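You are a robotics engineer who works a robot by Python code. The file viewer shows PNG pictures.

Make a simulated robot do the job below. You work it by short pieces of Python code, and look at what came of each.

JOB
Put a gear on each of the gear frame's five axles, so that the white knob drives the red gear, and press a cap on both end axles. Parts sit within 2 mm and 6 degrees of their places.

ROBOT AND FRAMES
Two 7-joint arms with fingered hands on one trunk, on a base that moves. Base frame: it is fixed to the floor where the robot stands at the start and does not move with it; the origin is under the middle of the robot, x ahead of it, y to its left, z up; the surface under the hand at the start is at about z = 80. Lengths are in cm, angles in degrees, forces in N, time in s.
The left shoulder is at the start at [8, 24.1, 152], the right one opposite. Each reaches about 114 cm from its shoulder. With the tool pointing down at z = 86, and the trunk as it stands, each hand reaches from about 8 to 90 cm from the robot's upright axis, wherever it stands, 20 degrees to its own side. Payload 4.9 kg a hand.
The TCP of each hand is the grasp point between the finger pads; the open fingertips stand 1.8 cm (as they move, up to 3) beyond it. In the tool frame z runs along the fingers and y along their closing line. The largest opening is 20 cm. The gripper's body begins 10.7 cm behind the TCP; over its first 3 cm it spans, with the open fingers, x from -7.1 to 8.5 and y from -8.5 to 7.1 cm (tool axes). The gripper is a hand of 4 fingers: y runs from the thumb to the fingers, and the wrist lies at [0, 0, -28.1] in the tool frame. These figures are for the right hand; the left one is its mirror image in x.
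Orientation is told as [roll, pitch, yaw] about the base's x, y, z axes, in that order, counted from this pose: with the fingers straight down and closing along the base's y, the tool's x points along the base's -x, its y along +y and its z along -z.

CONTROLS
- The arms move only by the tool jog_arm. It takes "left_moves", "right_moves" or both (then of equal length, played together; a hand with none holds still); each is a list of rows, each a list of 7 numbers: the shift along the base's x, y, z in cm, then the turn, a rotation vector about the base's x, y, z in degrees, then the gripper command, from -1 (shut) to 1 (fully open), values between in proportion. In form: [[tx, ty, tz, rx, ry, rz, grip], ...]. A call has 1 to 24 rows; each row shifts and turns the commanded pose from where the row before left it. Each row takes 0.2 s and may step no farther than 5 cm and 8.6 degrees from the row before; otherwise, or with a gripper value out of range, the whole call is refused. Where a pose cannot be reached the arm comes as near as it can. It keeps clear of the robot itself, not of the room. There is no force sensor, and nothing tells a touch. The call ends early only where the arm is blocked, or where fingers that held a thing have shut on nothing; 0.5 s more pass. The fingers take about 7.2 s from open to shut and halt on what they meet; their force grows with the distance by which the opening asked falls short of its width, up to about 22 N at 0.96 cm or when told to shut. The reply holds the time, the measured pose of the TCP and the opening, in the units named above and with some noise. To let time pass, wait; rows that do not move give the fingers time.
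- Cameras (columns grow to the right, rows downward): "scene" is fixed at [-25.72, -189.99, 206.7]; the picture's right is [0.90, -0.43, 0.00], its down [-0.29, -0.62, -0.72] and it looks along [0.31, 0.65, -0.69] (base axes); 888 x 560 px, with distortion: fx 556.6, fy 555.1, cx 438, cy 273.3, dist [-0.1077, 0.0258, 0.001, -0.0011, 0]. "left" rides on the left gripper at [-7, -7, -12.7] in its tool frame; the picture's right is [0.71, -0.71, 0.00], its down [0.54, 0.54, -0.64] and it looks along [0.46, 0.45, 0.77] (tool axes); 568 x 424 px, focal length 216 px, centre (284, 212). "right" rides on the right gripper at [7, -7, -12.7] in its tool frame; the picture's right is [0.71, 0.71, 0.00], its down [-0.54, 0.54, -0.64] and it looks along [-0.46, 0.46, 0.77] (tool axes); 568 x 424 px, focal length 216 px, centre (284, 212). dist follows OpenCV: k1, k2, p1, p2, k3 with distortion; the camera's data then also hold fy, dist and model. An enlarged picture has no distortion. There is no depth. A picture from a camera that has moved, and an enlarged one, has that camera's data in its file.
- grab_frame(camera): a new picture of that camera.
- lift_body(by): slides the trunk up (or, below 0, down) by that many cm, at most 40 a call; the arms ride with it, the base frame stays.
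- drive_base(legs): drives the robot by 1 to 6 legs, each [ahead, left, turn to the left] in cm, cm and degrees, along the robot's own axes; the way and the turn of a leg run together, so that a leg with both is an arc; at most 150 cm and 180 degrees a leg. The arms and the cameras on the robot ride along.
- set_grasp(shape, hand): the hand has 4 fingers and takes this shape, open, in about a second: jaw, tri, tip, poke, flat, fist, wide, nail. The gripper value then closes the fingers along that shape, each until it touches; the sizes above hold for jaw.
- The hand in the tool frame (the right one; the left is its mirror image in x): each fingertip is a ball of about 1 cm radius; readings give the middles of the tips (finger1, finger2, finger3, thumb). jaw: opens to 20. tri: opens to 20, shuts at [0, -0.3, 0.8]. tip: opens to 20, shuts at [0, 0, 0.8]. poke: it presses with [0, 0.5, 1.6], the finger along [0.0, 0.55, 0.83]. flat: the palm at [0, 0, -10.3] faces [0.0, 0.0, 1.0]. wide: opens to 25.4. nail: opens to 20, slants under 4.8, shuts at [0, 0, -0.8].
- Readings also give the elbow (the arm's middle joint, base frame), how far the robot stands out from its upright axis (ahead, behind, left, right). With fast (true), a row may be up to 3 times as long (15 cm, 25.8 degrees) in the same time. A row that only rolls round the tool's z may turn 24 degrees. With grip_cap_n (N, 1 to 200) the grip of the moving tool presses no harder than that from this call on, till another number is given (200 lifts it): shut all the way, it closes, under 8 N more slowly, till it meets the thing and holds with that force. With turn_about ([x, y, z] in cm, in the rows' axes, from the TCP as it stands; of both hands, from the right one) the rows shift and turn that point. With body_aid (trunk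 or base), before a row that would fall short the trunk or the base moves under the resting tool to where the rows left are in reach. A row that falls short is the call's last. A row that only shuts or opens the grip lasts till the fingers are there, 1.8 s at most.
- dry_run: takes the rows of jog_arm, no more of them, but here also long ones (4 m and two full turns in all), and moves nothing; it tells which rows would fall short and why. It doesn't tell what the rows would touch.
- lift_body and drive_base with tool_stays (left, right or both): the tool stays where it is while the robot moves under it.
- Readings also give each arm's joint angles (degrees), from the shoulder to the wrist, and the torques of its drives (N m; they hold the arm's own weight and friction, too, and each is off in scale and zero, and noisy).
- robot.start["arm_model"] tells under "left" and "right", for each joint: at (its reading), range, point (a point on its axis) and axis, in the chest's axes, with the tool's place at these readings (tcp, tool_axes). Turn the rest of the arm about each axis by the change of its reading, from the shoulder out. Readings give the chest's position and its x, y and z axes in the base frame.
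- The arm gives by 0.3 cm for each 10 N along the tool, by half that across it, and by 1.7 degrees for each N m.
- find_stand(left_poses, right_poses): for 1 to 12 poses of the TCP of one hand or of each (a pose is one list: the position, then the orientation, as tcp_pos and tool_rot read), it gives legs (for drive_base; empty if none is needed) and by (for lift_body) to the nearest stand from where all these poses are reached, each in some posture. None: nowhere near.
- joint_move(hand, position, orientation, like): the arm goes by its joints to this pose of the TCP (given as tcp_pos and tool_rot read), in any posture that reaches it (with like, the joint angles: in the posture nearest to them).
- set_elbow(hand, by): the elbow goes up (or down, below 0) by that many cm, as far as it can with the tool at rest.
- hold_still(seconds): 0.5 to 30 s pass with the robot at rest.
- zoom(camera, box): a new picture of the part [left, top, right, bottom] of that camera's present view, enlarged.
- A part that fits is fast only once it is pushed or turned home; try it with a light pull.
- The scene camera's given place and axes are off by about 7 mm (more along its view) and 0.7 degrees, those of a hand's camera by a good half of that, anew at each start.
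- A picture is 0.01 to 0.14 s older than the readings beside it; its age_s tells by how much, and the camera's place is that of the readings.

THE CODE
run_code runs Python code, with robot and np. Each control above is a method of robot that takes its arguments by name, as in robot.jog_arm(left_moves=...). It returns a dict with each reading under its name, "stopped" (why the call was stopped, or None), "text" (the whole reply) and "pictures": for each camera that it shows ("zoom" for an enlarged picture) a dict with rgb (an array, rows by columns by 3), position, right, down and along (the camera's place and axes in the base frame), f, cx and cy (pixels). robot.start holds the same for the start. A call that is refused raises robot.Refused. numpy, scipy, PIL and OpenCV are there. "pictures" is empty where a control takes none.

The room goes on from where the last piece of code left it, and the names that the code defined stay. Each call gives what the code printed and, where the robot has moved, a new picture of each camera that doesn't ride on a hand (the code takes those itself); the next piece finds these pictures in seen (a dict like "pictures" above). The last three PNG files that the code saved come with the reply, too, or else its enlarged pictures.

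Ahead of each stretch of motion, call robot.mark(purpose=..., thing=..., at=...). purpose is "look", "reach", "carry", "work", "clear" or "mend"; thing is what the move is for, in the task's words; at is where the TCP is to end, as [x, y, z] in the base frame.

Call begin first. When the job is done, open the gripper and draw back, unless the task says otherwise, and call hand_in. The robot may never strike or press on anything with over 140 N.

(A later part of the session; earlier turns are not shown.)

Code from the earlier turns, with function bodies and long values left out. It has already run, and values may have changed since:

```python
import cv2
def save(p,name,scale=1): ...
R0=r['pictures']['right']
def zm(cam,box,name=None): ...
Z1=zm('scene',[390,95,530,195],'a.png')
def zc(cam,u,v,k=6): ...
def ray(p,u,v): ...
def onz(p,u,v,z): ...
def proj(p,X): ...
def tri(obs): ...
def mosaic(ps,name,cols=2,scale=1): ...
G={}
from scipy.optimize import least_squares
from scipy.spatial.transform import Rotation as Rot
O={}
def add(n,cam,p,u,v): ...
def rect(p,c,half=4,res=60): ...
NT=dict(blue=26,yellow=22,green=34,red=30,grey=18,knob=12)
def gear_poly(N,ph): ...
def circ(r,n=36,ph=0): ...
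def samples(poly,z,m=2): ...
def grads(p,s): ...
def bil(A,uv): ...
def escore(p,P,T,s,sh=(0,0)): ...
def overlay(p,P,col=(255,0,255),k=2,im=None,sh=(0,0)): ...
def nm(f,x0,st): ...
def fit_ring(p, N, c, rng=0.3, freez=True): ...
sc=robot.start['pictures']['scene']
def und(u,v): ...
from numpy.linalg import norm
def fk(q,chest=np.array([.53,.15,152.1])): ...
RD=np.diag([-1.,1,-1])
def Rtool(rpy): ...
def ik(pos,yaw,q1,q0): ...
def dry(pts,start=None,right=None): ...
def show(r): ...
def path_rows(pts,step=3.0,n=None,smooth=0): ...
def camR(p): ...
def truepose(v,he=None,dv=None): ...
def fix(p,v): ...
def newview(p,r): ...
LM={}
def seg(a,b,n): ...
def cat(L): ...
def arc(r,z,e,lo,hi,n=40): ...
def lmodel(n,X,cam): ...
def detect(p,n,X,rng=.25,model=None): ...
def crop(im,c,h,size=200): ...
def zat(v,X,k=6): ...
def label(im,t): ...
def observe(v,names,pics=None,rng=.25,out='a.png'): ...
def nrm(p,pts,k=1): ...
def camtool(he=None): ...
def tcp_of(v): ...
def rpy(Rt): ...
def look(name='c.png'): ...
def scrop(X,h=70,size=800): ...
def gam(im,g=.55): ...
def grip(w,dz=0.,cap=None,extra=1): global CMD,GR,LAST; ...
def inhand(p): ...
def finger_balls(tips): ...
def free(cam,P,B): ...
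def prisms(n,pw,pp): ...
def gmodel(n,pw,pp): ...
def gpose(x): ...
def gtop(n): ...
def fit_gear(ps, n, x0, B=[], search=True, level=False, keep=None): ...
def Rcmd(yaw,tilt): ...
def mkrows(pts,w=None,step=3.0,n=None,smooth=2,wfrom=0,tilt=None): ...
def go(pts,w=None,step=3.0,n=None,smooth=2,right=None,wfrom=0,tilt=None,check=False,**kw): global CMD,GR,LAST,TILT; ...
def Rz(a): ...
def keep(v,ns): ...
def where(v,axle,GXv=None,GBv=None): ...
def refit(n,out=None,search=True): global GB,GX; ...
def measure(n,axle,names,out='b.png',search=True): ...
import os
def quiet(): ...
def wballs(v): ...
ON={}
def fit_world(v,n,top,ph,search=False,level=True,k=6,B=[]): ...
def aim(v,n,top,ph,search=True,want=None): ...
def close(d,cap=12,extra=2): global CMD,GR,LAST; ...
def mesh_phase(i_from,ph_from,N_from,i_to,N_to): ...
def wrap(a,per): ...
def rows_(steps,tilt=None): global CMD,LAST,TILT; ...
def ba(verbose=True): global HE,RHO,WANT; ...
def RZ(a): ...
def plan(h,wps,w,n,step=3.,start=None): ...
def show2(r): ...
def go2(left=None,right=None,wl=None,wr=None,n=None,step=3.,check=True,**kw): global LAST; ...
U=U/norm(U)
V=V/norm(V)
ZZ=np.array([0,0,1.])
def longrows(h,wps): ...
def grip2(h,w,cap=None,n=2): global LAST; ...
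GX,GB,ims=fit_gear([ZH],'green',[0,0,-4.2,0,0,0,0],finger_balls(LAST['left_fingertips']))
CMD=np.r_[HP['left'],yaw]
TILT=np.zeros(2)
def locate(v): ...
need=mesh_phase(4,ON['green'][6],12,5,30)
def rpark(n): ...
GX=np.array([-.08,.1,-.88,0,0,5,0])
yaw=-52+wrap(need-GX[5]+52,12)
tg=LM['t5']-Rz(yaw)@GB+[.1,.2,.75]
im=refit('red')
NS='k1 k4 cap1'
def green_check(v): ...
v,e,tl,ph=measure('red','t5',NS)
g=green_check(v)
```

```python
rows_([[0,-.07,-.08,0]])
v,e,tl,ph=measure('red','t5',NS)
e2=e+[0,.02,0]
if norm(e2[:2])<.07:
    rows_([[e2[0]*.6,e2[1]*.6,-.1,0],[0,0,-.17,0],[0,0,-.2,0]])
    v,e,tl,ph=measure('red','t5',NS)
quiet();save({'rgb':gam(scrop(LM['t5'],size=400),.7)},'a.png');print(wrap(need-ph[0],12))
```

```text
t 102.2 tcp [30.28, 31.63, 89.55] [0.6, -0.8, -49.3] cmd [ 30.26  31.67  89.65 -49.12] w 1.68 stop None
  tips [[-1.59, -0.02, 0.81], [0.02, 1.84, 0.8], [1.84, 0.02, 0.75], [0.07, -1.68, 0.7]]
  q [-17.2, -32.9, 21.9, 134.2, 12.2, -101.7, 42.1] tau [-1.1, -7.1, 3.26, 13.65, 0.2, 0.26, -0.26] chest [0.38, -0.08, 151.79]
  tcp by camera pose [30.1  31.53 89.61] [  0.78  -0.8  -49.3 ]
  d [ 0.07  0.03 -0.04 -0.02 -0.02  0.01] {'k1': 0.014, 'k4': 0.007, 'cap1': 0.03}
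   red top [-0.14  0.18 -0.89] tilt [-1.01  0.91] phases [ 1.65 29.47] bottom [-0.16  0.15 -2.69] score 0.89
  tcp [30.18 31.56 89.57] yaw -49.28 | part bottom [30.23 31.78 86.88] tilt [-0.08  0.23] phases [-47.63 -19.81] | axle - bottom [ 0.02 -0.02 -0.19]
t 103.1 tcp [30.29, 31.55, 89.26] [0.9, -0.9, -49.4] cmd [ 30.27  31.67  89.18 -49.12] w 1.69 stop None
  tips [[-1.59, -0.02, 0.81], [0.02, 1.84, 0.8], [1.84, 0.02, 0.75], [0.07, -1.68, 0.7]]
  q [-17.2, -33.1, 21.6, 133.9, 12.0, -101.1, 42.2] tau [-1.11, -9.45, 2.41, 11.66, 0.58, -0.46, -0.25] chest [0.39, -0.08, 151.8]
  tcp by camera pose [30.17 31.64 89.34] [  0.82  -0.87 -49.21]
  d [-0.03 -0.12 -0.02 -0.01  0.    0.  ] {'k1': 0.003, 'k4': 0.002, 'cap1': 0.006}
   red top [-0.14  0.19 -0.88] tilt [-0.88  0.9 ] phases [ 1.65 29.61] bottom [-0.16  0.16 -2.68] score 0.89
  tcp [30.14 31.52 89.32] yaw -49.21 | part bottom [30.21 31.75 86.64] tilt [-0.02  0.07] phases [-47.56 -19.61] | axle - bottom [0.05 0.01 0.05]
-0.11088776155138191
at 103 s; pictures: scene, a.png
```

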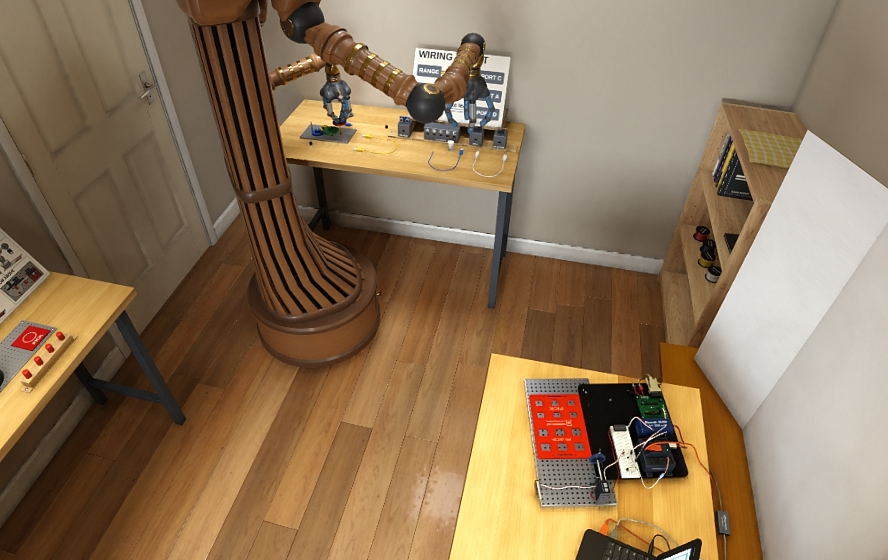

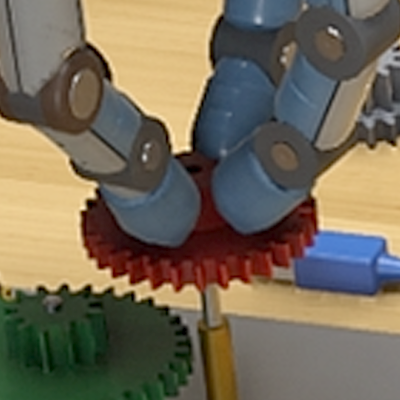

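```python
rows_([[.07,.03,0,0],[0,0,-.1,0],[0,0,-.15,0]])
v,e,tl,ph=measure('red','t5',NS)
if e[2]>.3 and norm(tl)<2:
    D=2.82-e[2]-.08
    rows_([[0,0,-D*f,0] for f in (.14,.22,.22,.12,.1,.1,.1)])
    v,e,tl,ph=measure('red','s5',NS,search=False)
os.remove('a.png');print(wrap(need-ph[0],12))
```

```text
t 104.0 tcp [30.17, 31.48, 88.77] [0.8, -0.9, -49.4] cmd [ 30.34  31.7   88.93 -49.12] w 1.69 stop None
  tips [[-1.59, -0.02, 0.81], [0.02, 1.84, 0.8], [1.74, 0.0, 0.66], [0.07, -1.68, 0.7]]
  q [-17.2, -33.1, 21.5, 133.3, 11.9, -100.6, 42.1] tau [-1.14, -7.12, 2.96, 13.8, 0.46, 0.0, -0.29] chest [0.39, -0.07, 151.79]
  tcp by camera pose [30.11 31.54 88.77] [  0.59  -0.73 -49.25]
  d [ 0.08 -0.   -0.02 -0.02 -0.01  0.01] {'k1': 0.014, 'k4': 0.006, 'cap1': 0.027}
   red top [-0.14  0.18 -0.88] tilt [-0.86  0.89] phases [ 1.84 30.89] bottom [-0.16  0.15 -2.68] score 0.88
  tcp [30.2  31.54 88.75] yaw -49.24 | part bottom [30.24 31.75 86.07] tilt [-0.08  0.31] phases [-47.4  -18.35] | axle - bottom [0.01 0.01 0.62]
t 105.7 tcp [30.37, 31.58, 86.78] [0.7, -0.8, -49.3] cmd [ 30.34  31.7   86.81 -49.12] w 1.63 stop None
  tips [[-1.59, -0.02, 0.81], [-0.1, 1.76, 0.78], [1.76, -0.1, 0.69], [0.0, -1.67, 0.77]]
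  q [-17.0, -33.2, 20.9, 130.5, 11.6, -97.8, 41.8] tau [-0.83, -6.14, 3.67, 14.05, 0.1, 0.42, -0.26] chest [0.38, -0.08, 151.79]
  tcp by camera pose [30.24 31.58 86.77] [  0.64  -0.83 -49.24]
  d [-0.03 -0.    0.03  0.    0.01 -0.01] {'k1': 0.002, 'k4': 0.002, 'cap1': 0.005}
   red top [-0.14  0.15 -0.91] tilt [-0.17  0.82] phases [ 1.86 34.14] bottom [-0.17  0.15 -2.71] score 0.66
  tcp [30.21 31.58 86.8 ] yaw -49.24 | part bottom [30.26 31.79 84.09] tilt [ 0.3  -0.36] phases [-47.38 -15.1 ] | axle - bottom [-0.01 -0.03 -0.22]
-0.2903271107996517
at 106 s; pictures: scene, b.png
```

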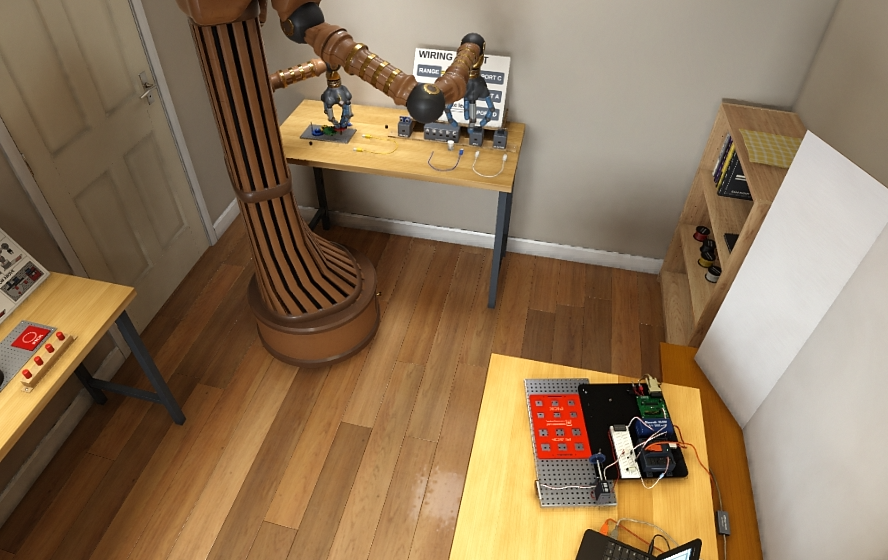

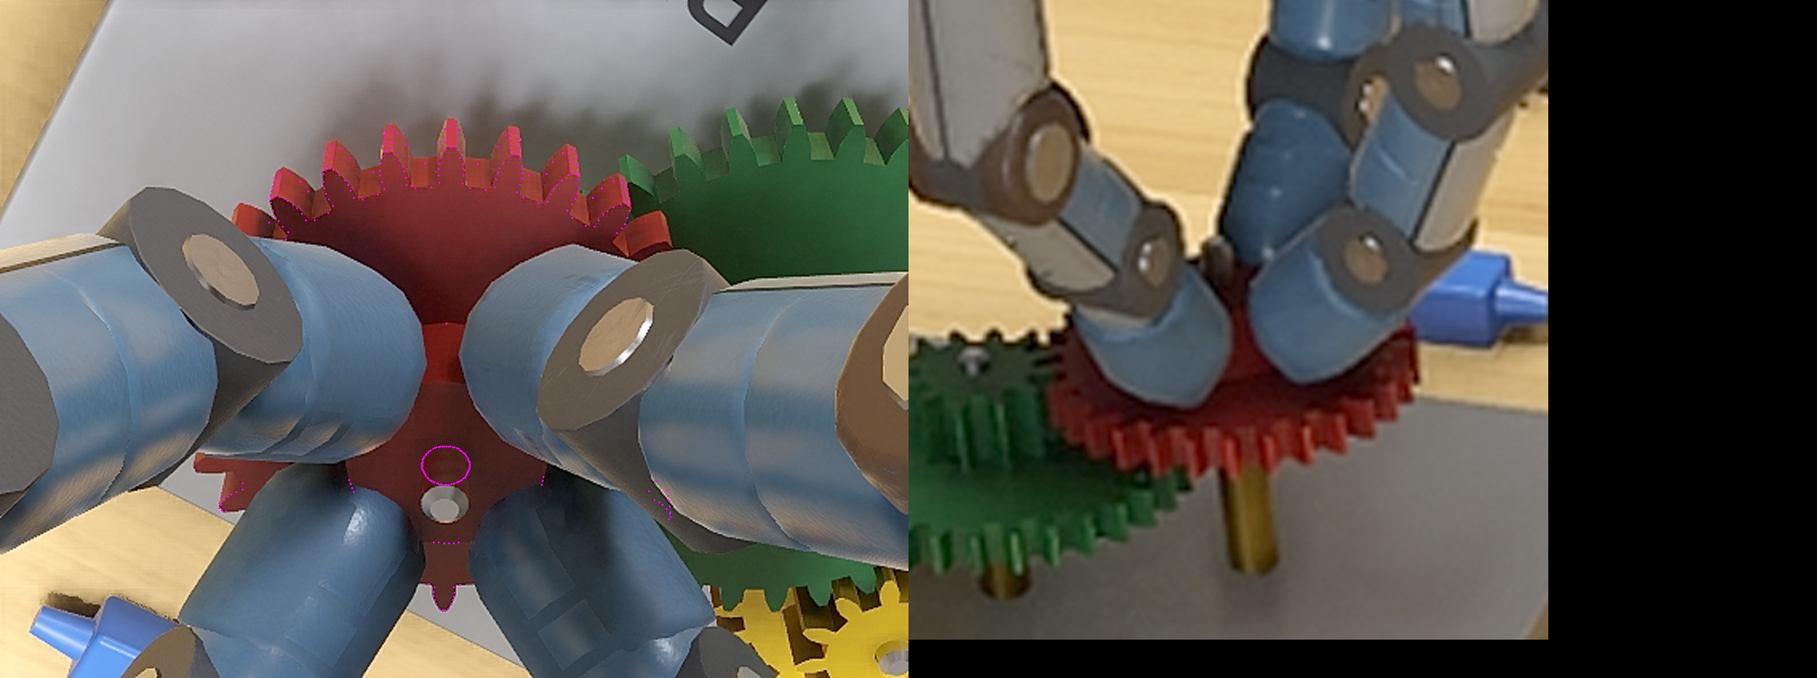

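```python
robot.mark(purpose='clear',thing='red gear',at=[30.6,31.4,90.5])
r=grip(3.0)
r=go([CMD+[0,0,2.6,0],[30.6,31.4,90.5,-48]],tilt=[0,0],step=2,w=3.4)
v=look(None);observe(v,'t5 k1 k4 cap1'.split(),rng=.25,out='b.png');locate(v)
x,b,ims=fit_world(v,'red',LM['s5']+[0,0,1.8],[-47.4,0],k=5);ON['red']=x;print(b-LM['s5'])
mosaic([ims[0],gam(scrop(LM['t4'],110),.7)],'a.png',2,.7)
mosaic([cv2.resize(G['knob']['rgb'],None,fx=1.88,fy=1.88),gam(scrop([70.2,.3,82.5],60),.7)],'c.png',2,.8)
```

```text
t 106.9 tcp [30.4, 31.6, 86.81] [0.7, -0.8, -49.3] cmd [ 30.34  31.7   86.81 -49.12] w 2.96 stop None
  tips [[-2.51, -0.11, 0.78], [-0.01, 2.4, 0.81], [2.49, -0.07, 0.85], [-0.01, -2.48, 0.87]]
  q [-17.0, -33.2, 21.0, 130.6, 11.6, -97.8, 41.8] tau [-0.95, -7.27, 3.47, 13.72, 0.2, 0.2, -0.28] chest [0.39, -0.08, 151.79]
t 107.9 tcp [30.51, 31.33, 90.47] [0.0, -0.1, -48.3] cmd [ 30.6  31.4  90.5 -48. ] w 3.32 stop None
  tips [[-2.7, -0.03, 0.8], [0.0, 2.61, 0.76], [2.68, -0.02, 0.72], [-0.04, -2.66, 0.84]]
  q [-17.6, -31.7, 22.2, 134.9, 12.0, -104.6, 43.3] tau [-1.34, -5.45, 3.74, 13.03, 0.13, 0.03, -0.29] chest [0.41, -0.08, 151.77]
  tcp by camera pose [30.44 31.32 90.59] [  0.03  -0.06 -48.31]
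  d [-0.01 -0.07 -0.01  0.06  0.05  0.06] {'t5': 0.006, 'k1': 0.053, 'k4': 0.019, 'cap1': 0.041}
   red top [30.24 31.7  85.86] tilt [0. 0.] phases [-48.25   1.45] bottom [30.24 31.7  84.05] score 0.77
[-0.01 -0.05  0.18]
at 108 s; pictures: scene, b.png, a.png, c.png
```

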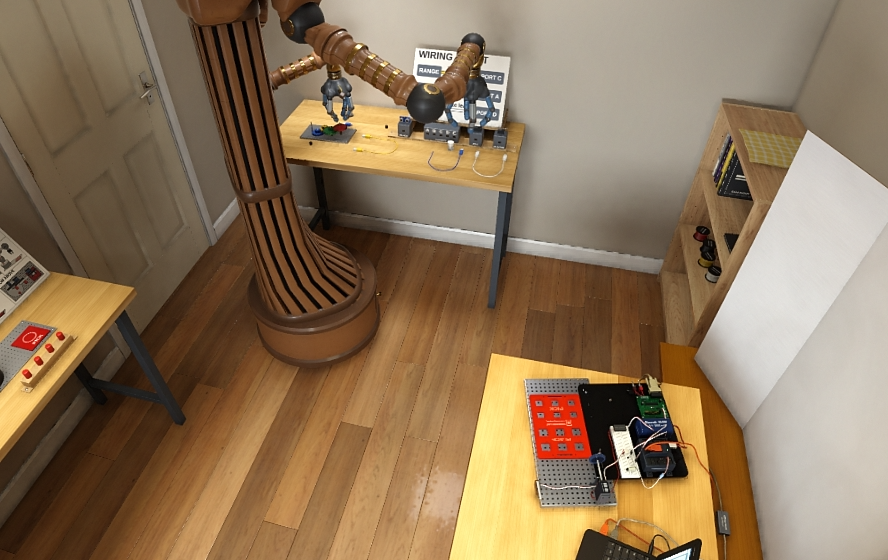

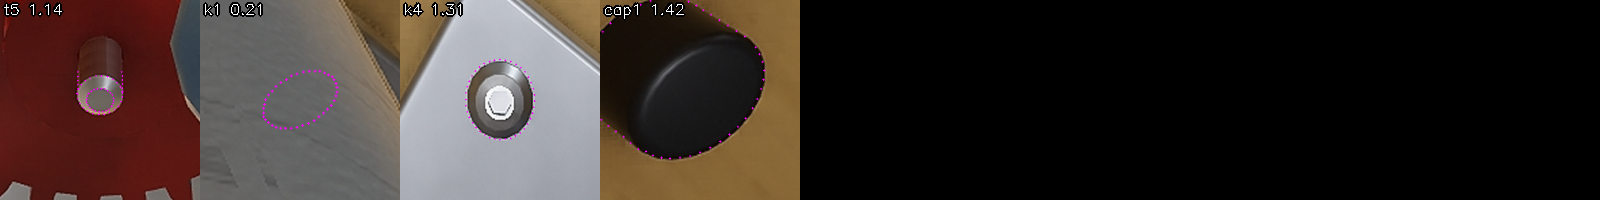

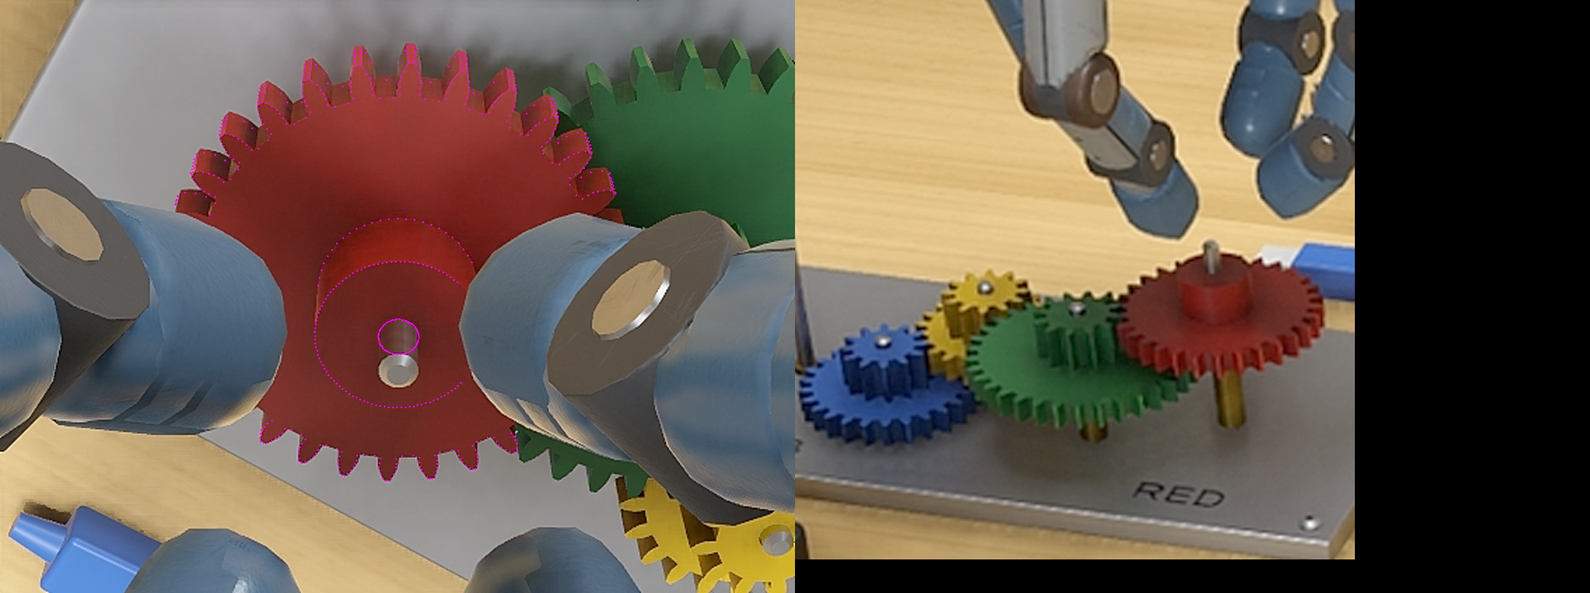

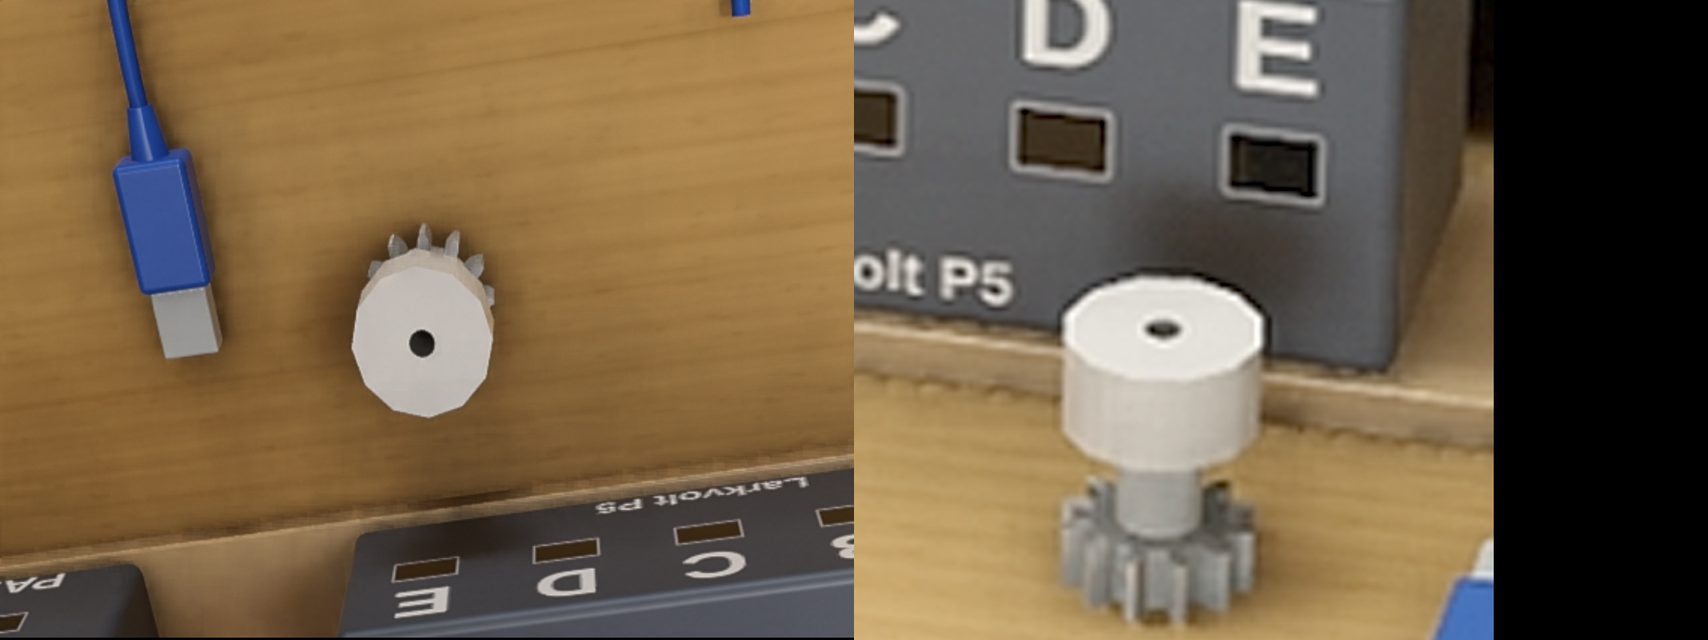

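```python
keep(v,'t5 k4 cap1');observe(v,['t3'],out=None);locate(v)
def seat(v,n,i,B=[],k=5):
    x,b,ims=fit_world(v,n,LM['s%d'%i]+[0,0,gtop(n)],ON[n][5:],k=k,B=B);ON[n]=x
    o=truepose(v)[1];d=x[:3]-o;t=((LM['t%d'%i]-o)[:2]@d[:2])/(d[:2]@d[:2]);z=(o+t*d)[2]
    print('  ',n,'over seat: by size %.2f, by ray %.2f'%(b[2]-LM['s%d'%i][2],z-gtop(n)-LM['s%d'%i][2]));return ims[0]
seat(v,'red',5)
# scene camera calibration from the known landmarks
ns=[n for n in O if n in LM and n not in NT and n[:3]!='cap']
obs=[(O[n][0][1:],LM[n]) for n in ns]+[(O[n][0][1:],LM[n]+[0,0,1.2]) for n in ('blue','grey','red','green')]+[(O['yellow'][0][1:],np.array([52.82,3.42,81.76]))]
SR=camR(sc)
def sfix(p,y=None):
    y=SY if y is None else y;R=SR@Rot.from_rotvec(np.radians(y[3:])).as_matrix();q=dict(p);q.update(position=sc['position']+y[:3],right=R[:,0],down=R[:,1],along=R[:,2]);return q
s=least_squares(lambda y:np.r_[np.concatenate([proj(sfix(o[0],y),X)-o[1:] for o,X in obs]),y/.7],np.zeros(6),loss='soft_l1');SY=s.x;print(SY,np.std(s.fun))
Y=onz(G['yellow'],297,218,81.94);print('right cam offset',Y-[52.82,3.42,81.76])
def rfix(p): q=dict(p);q['position']=np.array(p['position'])-(Y-[52.82,3.42,81.76]);return q
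KT,e=tri([(sfix(Z1),392,267),(rfix(G['knob']),281,228)]);print('knob top',KT,e,KT@U,KT@V)
for a,b in [((526,283),(432,207)),((695,262),(244,185)),((786,326),(160,125))]:
    X,e=tri([(rfix(R0),a[0]/2,a[1]/2),(sfix(Z1),*b)]);print(X,X@U,X@V,e)
print([onz(rfix(G['knob']),u/1.504,w/1.504,80.75)@V for u,w in ((365,533),(850,468))])
```

```text
d [-0.01 -0.04 -0.08 -0.02 -0.01  0.03] {'t5': 0.003, 'k4': 0.006, 'cap1': 0.011, 't3': 0.003}
   red top [30.25 31.74 85.78] tilt [0. 0.] phases [-48.25   2.82] bottom [30.25 31.74 83.98] score 0.80
   red over seat: by size 0.10, by ray 0.07
[-0.42  0.01  0.4   0.17  0.16 -0.25] 0.5468220231163887
right cam offset [ 0.03 -0.1   0.18]
knob top [70.06  0.23 83.63] [0.043362218297781696, 0.043362218297785575] 55.056144901632095 43.33382744911099
[74.51  2.38 86.72] 57.23847628774307 47.76902322169748 [0.08959997734009173, 0.08959997734008779]
[62.43 11.65 86.83] 42.00927786220248 47.62521777069004 [0.07059045348982936, 0.07059045348982912]
[59.76 22.59 87.45] 33.169872146644785 54.606344900134864 [0.1420318970374067, 0.14203189703741284]
[np.float64(47.869736082463064), np.float64(47.75911479974293)]
at 108 s; pictures: 594_zoom.png, 595_zoom.png
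```

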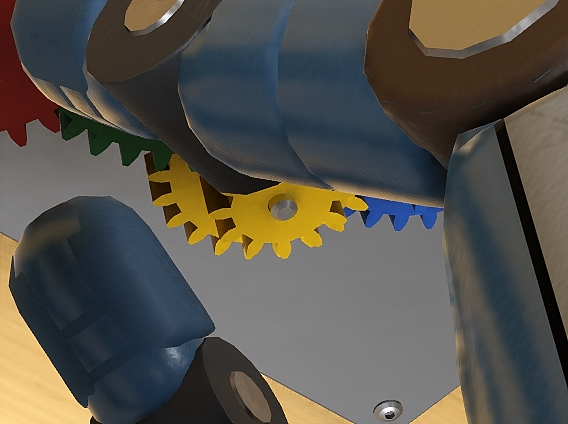

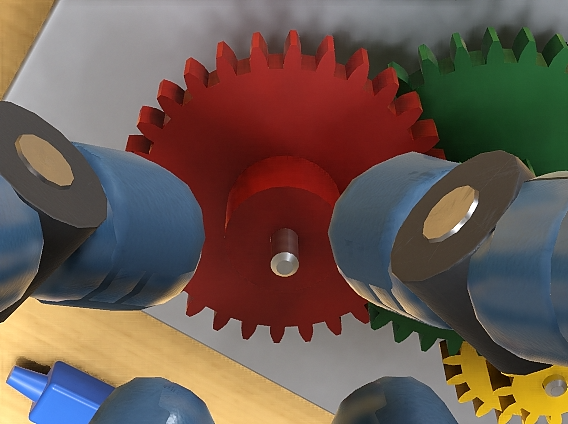

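```python
KN=dict(r=1.45,h=3.7,z1=2.2,z0=1.0)
KTILT=(14*U)[:2]
print(Rcmd(7,KTILT).apply(ZZ)@V)
robot.mark(purpose='reach',thing='white knob',at=[69.9,0.1,83.7])
hv=KT-.6*V+[.1,.1,3.3]
r=go([[*(20*U+40*V+90.5*ZZ),-33],[*(48*U+40.5*V+90*ZZ),2],[*(hv+[0,0,1.5]),7],[*hv,7]],tilt=KTILT,check=True)
v=look('c.png')
ZK=zat(v,KT-[0,0,1.5],4.5);save(ZK,'b.png',2)
save({'rgb':gam(scrop([70.2,.3,84],110),.7)},'a.png')
```

```text
-0.24192189559966776
t 112.8 tcp [69.65, -0.42, 86.59] [10.4, -9.6, 6.1] cmd [69.79 -0.14 86.93  7.  ] w 3.33 stop None
  tips [[-2.7, -0.03, 0.8], [0.0, 2.61, 0.76], [2.68, -0.02, 0.72], [-0.04, -2.66, 0.84]]
  q [-26.3, 25.4, -1.8, 71.4, -13.2, -94.4, 123.6] tau [-1.82, 34.46, 1.11, 14.18, -0.37, 0.43, -0.26] chest [0.59, -0.3, 151.93]
  tcp by camera pose [69.67 -0.35 86.66] [10.27 -9.6   6.08]
at 113 s; pictures: scene, c.png, b.png, a.png
```

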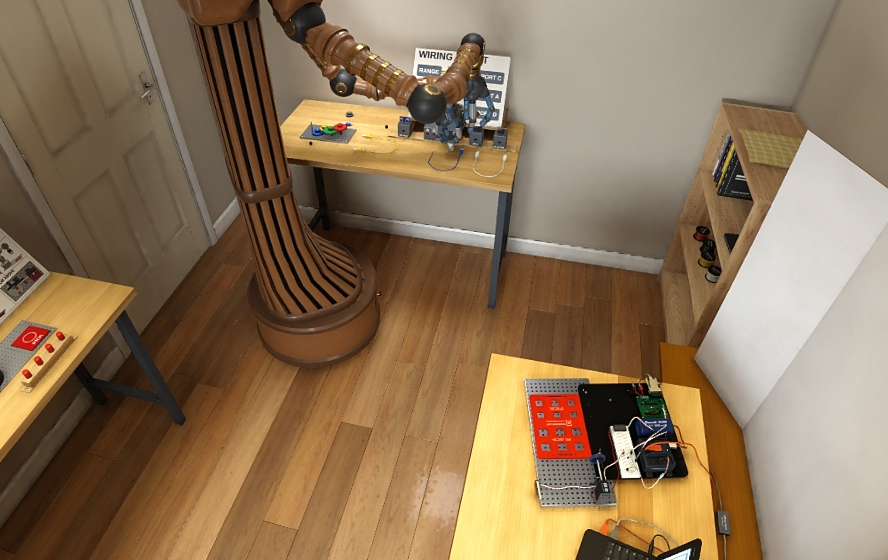

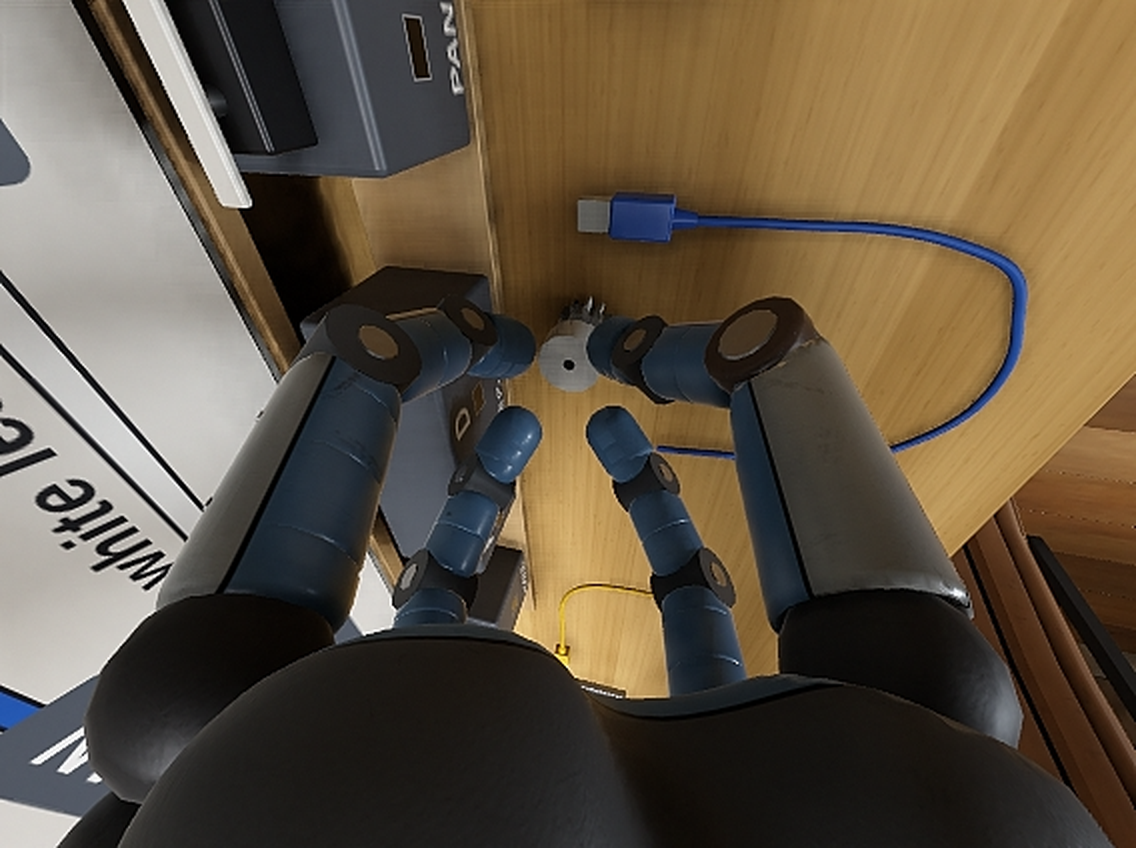

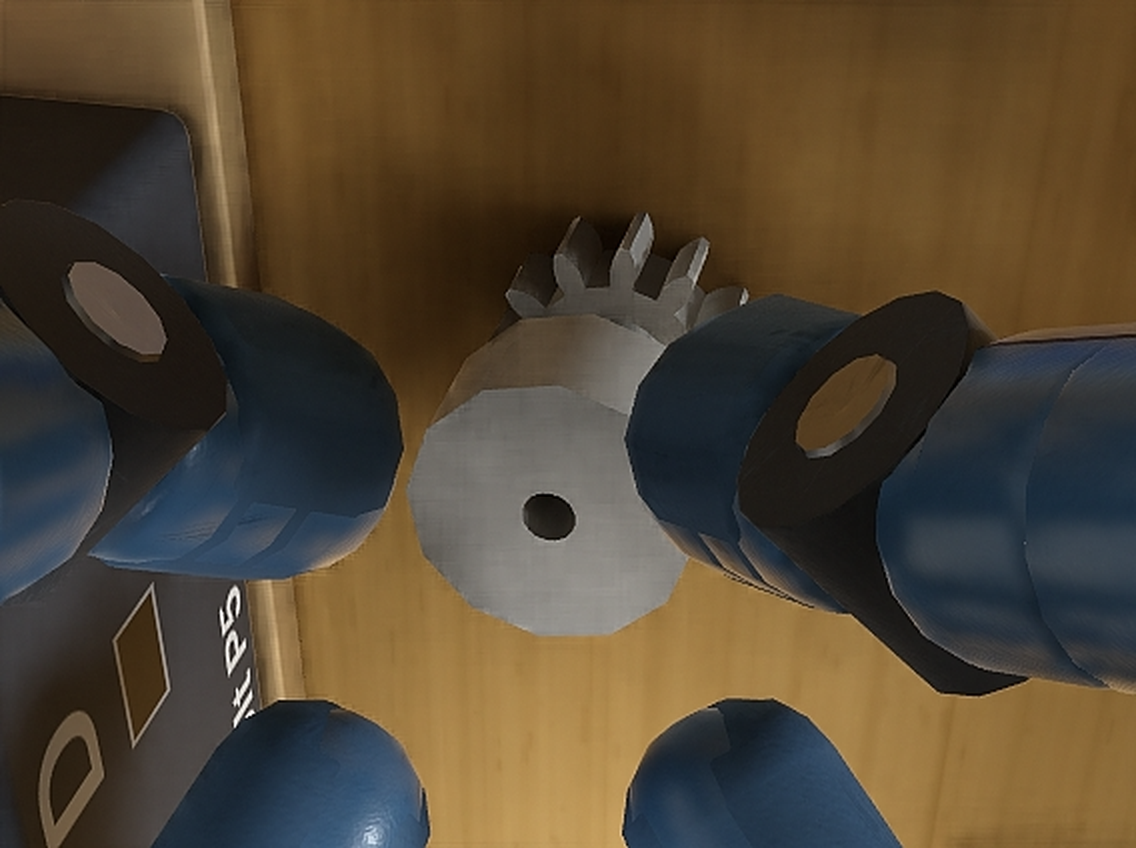

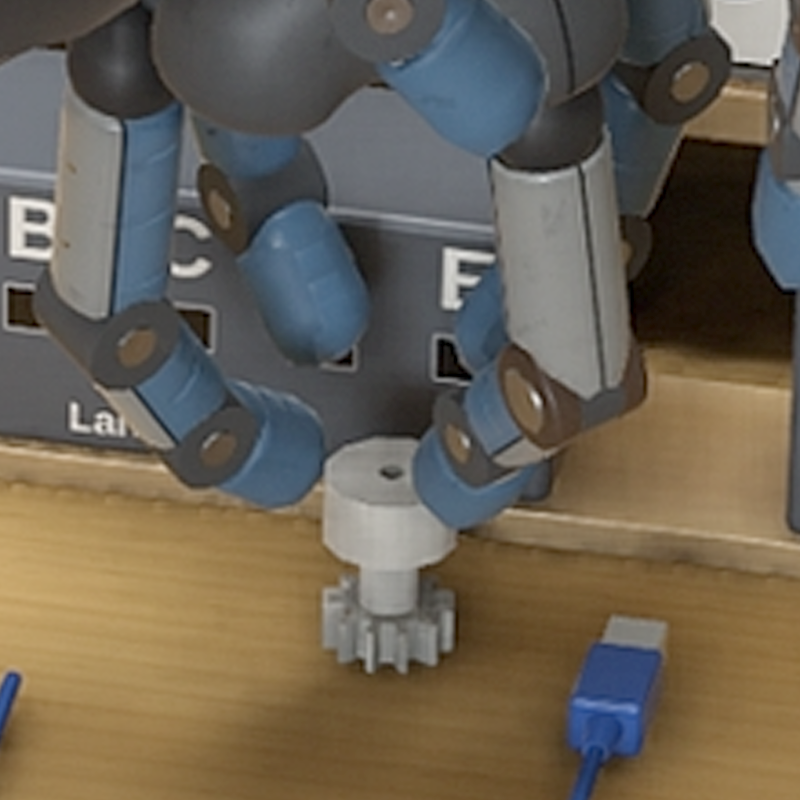

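```python
topv=[(665,604),(610,635),(540,634),(472,607),(420,550),(407,492),(424,432),(486,388),(563,386)]
botv=[(465,362),(521,319),(596,314)];tt=[(558,252),(624,250),(686,276)];tb=[(577,216),(646,213),(706,238)]
def kres(y):
    cx,cy,zb,r,h,z1,z0=y;c=np.array([cx,cy]);R=[]
    rad=lambda pts,z,rr:[norm(onz(ZK,u/2,w/2,z)[:2]-c)-rr for u,w in pts]
    R+=rad(topv,zb+h,r)+rad(botv,zb+z1,r)+rad(tt,zb+z0,1.4)+rad(tb,zb,1.4)
    R+=list(3*(onz(ZK,549/2,516/2,zb+h)[:2]-c))+[(zb-79.97)*.5]
    return R
s=least_squares(kres,[70,.2,80,1.45,3.7,2.2,1.]);print(s.x,np.std(s.fun));y=s.x
ang=lambda pts,z:np.array([np.degrees(np.arctan2(*(onz(ZK,u/2,w/2,z)[:2]-y[:2])[::-1]))%30 for u,w in pts])
print(ang(topv,y[2]+y[4]),ang(tt,y[2]+y[6]),ang(tb,y[2]))
KN=dict(r=y[3],h=y[4],z1=y[5],z0=y[6])
x,b,ims=fit_gear([ZK],'knob',[y[0],y[1],y[2]+y[4],0,0,ang(tt,y[2]+y[6]).mean(),np.median(ang(topv,y[2]+y[4]))],wballs(v),search=False,level=True)
KX=x.copy()
x2,b2,ims2=fit_gear([rfix(G['knob'])],'knob',np.r_[KT,0,0,x[5:]],[],search=False,level=True)
mosaic([ims[0][100:750,300:850],ims2[0][100:750,300:850]],'a.png',2)
print('box base v',onz(ZK,191/2,140/2,80.75)@V-x[:3]@V,'corner u',onz(ZK,186/2,113/2,80.75)@U-x[:3]@U)
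```

```text
[69.9   0.12 79.97  1.4   3.76  2.36  0.93] 0.009414282939417097
[16.38 17.69 18.21 18.28 16.2  19.41 20.15 16.62 16.64] [16.44 18.25 20.25] [17.41 16.66 18.73]
   knob top [69.92  0.08 83.8 ] tilt [0. 0.] phases [18.05 18.05] bottom [69.92  0.08 80.04] score 1.08
   knob top [69.97  0.22 83.93] tilt [0. 0.] phases [18.32 18.36] bottom [69.97  0.22 80.17] score 1.21
box base v 4.531492520583782 corner u 2.26993330559025
at 113 s; pictures: a.png
```

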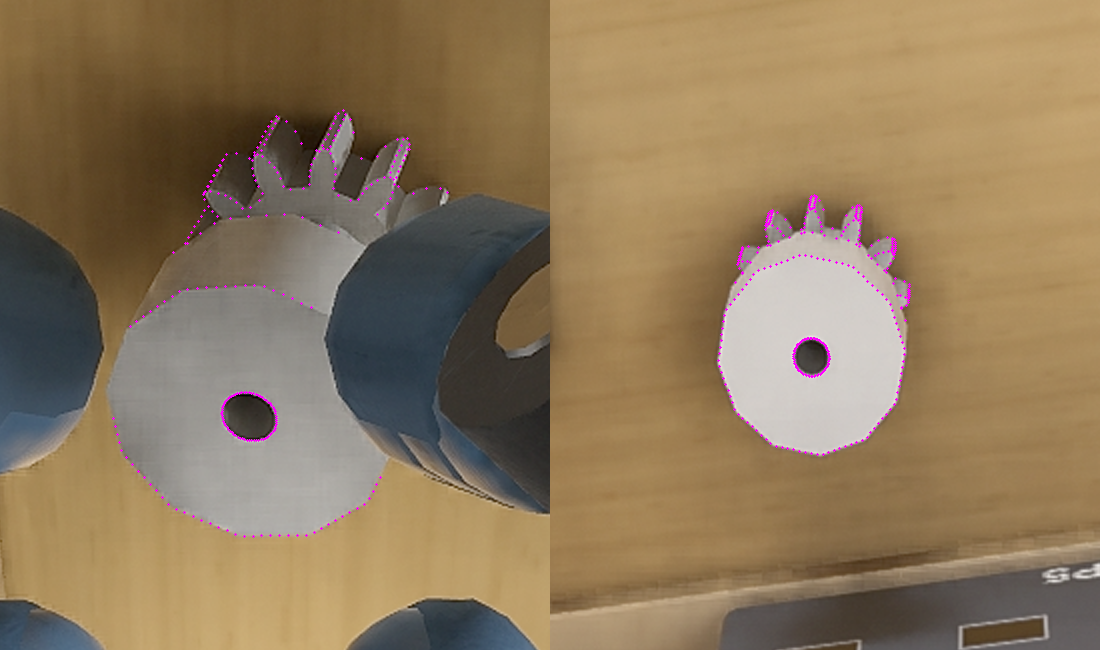

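```python
KN=dict(r=1.4,h=3.8,z1=2.4,z0=.95)
CP=np.array([-.08,.13,-.78])
def kaim(v,x):
    p=zat(v,x[:3]-[0,0,1.5],5);x,b,ims=fit_gear([p],'knob',x,wballs(v),search=True,level=True)
    t,Rt=tcp_of(v);d=x[:3]-[0,0,.72]-(t+Rt@RD@CP);print('  move',d);return x,d,ims[0]
x,d,im=kaim(v,KX)
assert norm(d[:2])<.7 and abs(d[2]+2.8)<.4
r=go([CMD+[d[0]*.8,d[1]*.8,-.6,0],CMD+[d[0]*.8,d[1]*.8,d[2],0]],step=.8,smooth=0)
v=look(None);x,d,im=kaim(v,x)
mosaic([im,gam(scrop([70.2,.3,84],90),.7)],'a.png',2,.7)
```

```text
knob top [69.9   0.11 83.75] tilt [0. 0.] phases [17.81 18.46] bottom [69.9   0.11 79.95] score 1.11
  move [ 0.22  0.18 -2.88]
t 115.0 tcp [70.03, -0.23, 84.17] [10.2, -9.8, 6.3] cmd [69.97  0.01 84.05  7.  ] w 3.33 stop None
  tips [[-2.7, -0.03, 0.8], [0.0, 2.61, 0.76], [2.68, -0.02, 0.72], [-0.04, -2.66, 0.84]]
  q [-26.2, 25.6, -1.6, 67.7, -13.2, -90.6, 124.3] tau [-1.31, 35.55, 1.34, 14.3, -0.37, 0.46, -0.24] chest [0.57, -0.29, 151.93]
  tcp by camera pose [69.97 -0.32 84.15] [10.09 -9.8   6.17]
   knob top [69.91 -0.02 83.68] tilt [0. 0.] phases [17.32 17.77] bottom [69.91 -0.02 79.88] score 1.16
  move [-0.07  0.04 -0.43]
at 115 s; pictures: scene, a.png
```

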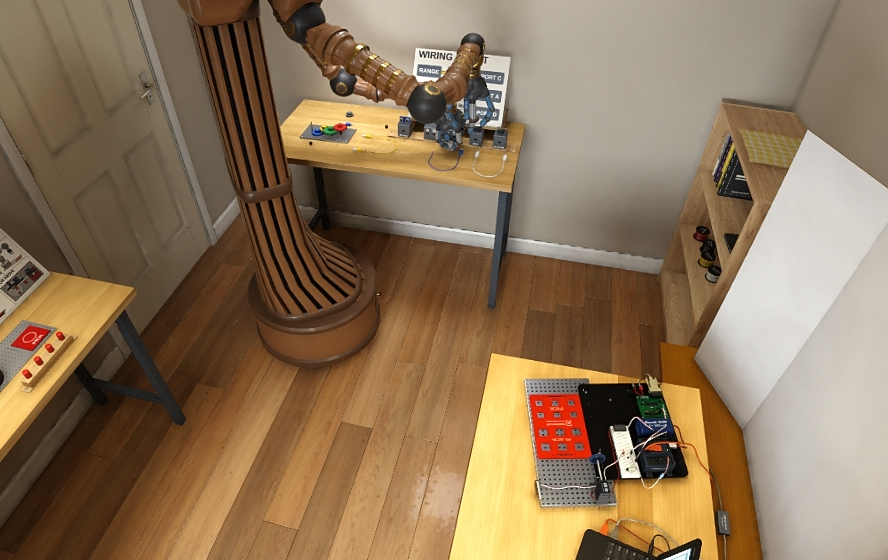

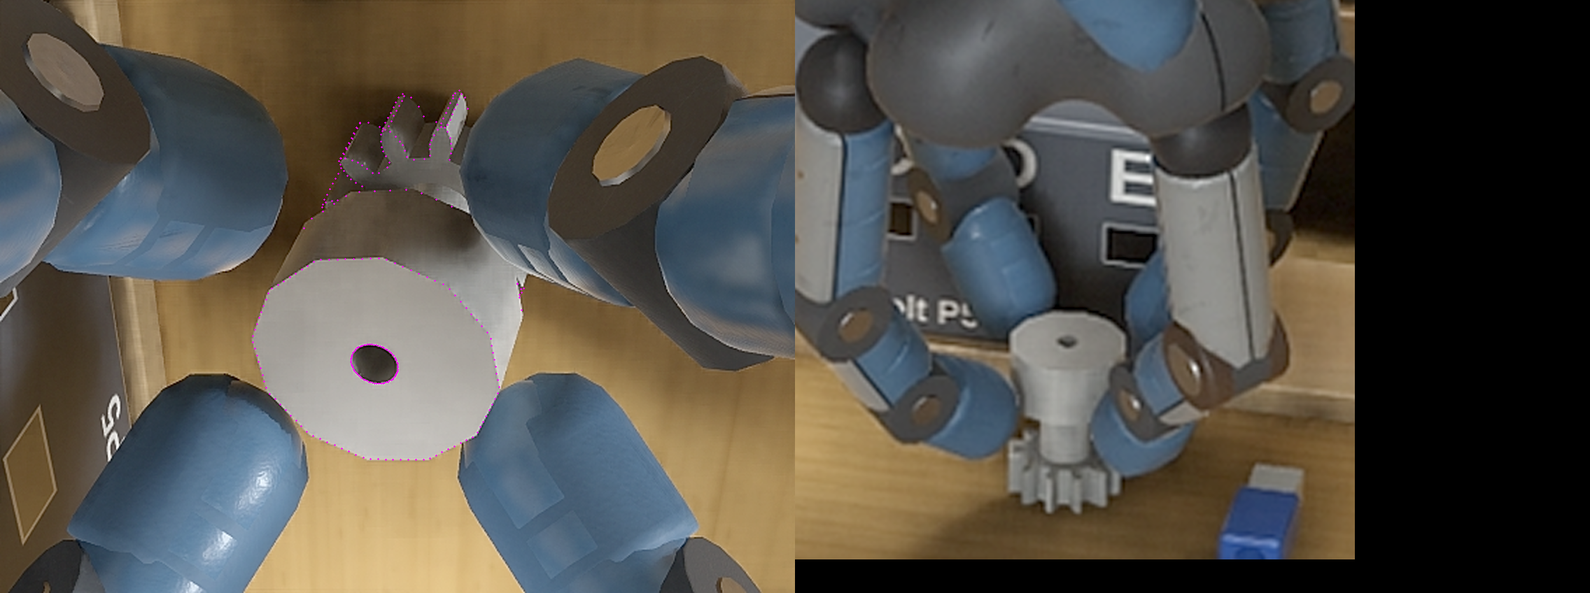

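```python
rows_([[-.03,.02,-.38,0]])
v=look(None);x,d,im=kaim(v,x)
assert abs(d[2])<.25 and norm(d[:2])<.25
close(np.zeros(3),cap=12)
def to_hand(v,x):
    t,Rt=tcp_of(v);RH=Rt@RD;R=RH.T@gpose(x);a=R@ZZ;rv=np.cross(ZZ,a);rv=np.degrees(rv/norm(rv)*np.arccos(a[2]))
    y=np.r_[RH.T@(x[:3]-t),rv[:2],0,0];s=np.degrees(Rot.from_matrix(gpose(y).T@R).as_rotvec()[2]);y[5:]=x[5:]+s;return y
GX=to_hand(v,x);print(GX);im=refit('knob')
mosaic([im,gam(scrop([70.2,.3,84],90),.7)],'a.png',2,.8)
```

```text
t 115.5 tcp [69.94, -0.15, 83.67] [10.3, -9.7, 6.2] cmd [69.94  0.03 83.67  7.  ] w 3.33 stop None
  tips [[-2.7, -0.03, 0.8], [0.0, 2.61, 0.76], [2.68, -0.02, 0.72], [-0.04, -2.66, 0.84]]
  q [-26.2, 25.6, -1.6, 67.0, -13.2, -90.0, 124.4] tau [-0.8, 35.2, 1.47, 14.54, -0.31, 0.42, -0.29] chest [0.57, -0.29, 151.93]
  tcp by camera pose [69.98 -0.33 83.59] [10.18 -9.73  6.28]
   knob top [69.97 -0.08 83.64] tilt [0. 0.] phases [17.68 17.98] bottom [69.97 -0.08 79.84] score 1.17
  move [-0.03 -0.02  0.08]
t 116.9 tcp [69.96, -0.17, 83.72] [10.3, -9.8, 6.2] cmd [69.94  0.03 83.67  7.  ] w 2.25 stop None
  tips [[-1.94, 0.09, 0.88], [-0.04, 2.09, 0.84], [2.18, 0.0, 0.79], [0.03, -2.12, 0.8]]
  q [-26.2, 25.6, -1.6, 67.1, -13.2, -90.0, 124.4] tau [-0.97, 34.3, 1.51, 13.71, -0.45, 0.4, -0.24] chest [0.56, -0.29, 151.93]
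[  0.02   0.26   0.   -10.08   9.78  10.53  10.83]
   knob top [-0.01  0.22  0.06] tilt [-7.02  7.17] phases [13.55 13.62] bottom [-0.48 -0.24 -3.68] score 1.33
at 117 s; pictures: scene, a.png
```

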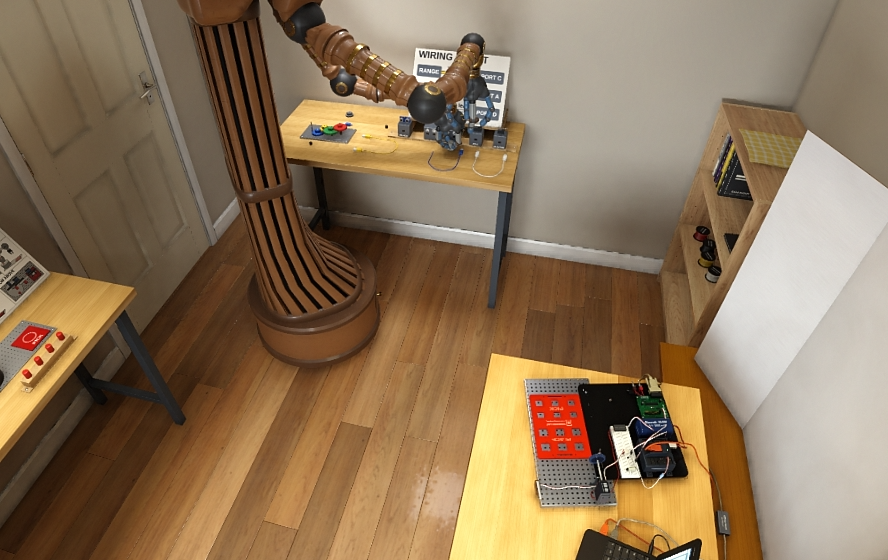

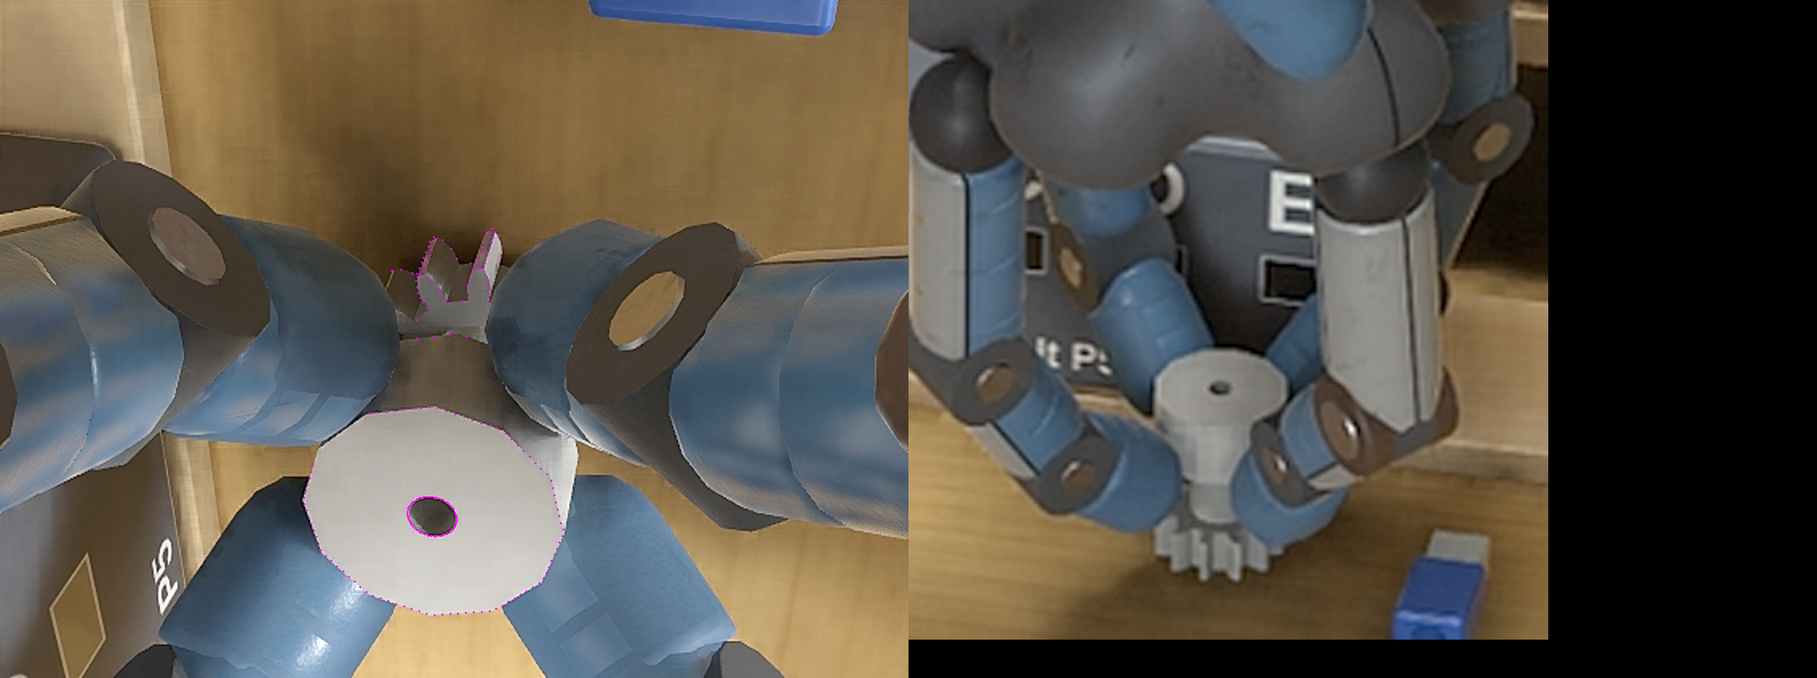

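```python
robot.mark(purpose='carry',thing='white knob',at=[19.2,40.2,84.6])
r=go([CMD+[*(-.4*V+1.5*ZZ),0],CMD+[*(-2*V-4*U+4.2*ZZ),-1]],step=1.3,tilt=KTILT*.8)
im=refit('knob');mosaic([im],'a.png',1,.7)
```

```text
t 118.9 tcp [65.58, 0.91, 87.59] [8.2, -7.8, 5.3] cmd [65.55  0.92 87.87  6.  ] w 2.31 stop None
  tips [[-1.94, 0.09, 0.88], [-0.04, 2.09, 0.84], [2.18, 0.0, 0.79], [0.03, -2.12, 0.8]]
  q [-26.3, 19.8, -0.9, 81.8, -10.9, -98.9, 121.1] tau [-1.07, 30.77, 1.33, 14.12, -0.15, 0.41, -0.27] chest [0.54, -0.28, 151.93]
   knob top [0.02 0.24 0.07] tilt [-7.31  7.85] phases [13.15 13.2 ] bottom [-0.5  -0.25 -3.66] score 1.28
at 119 s; pictures: scene, a.png
```

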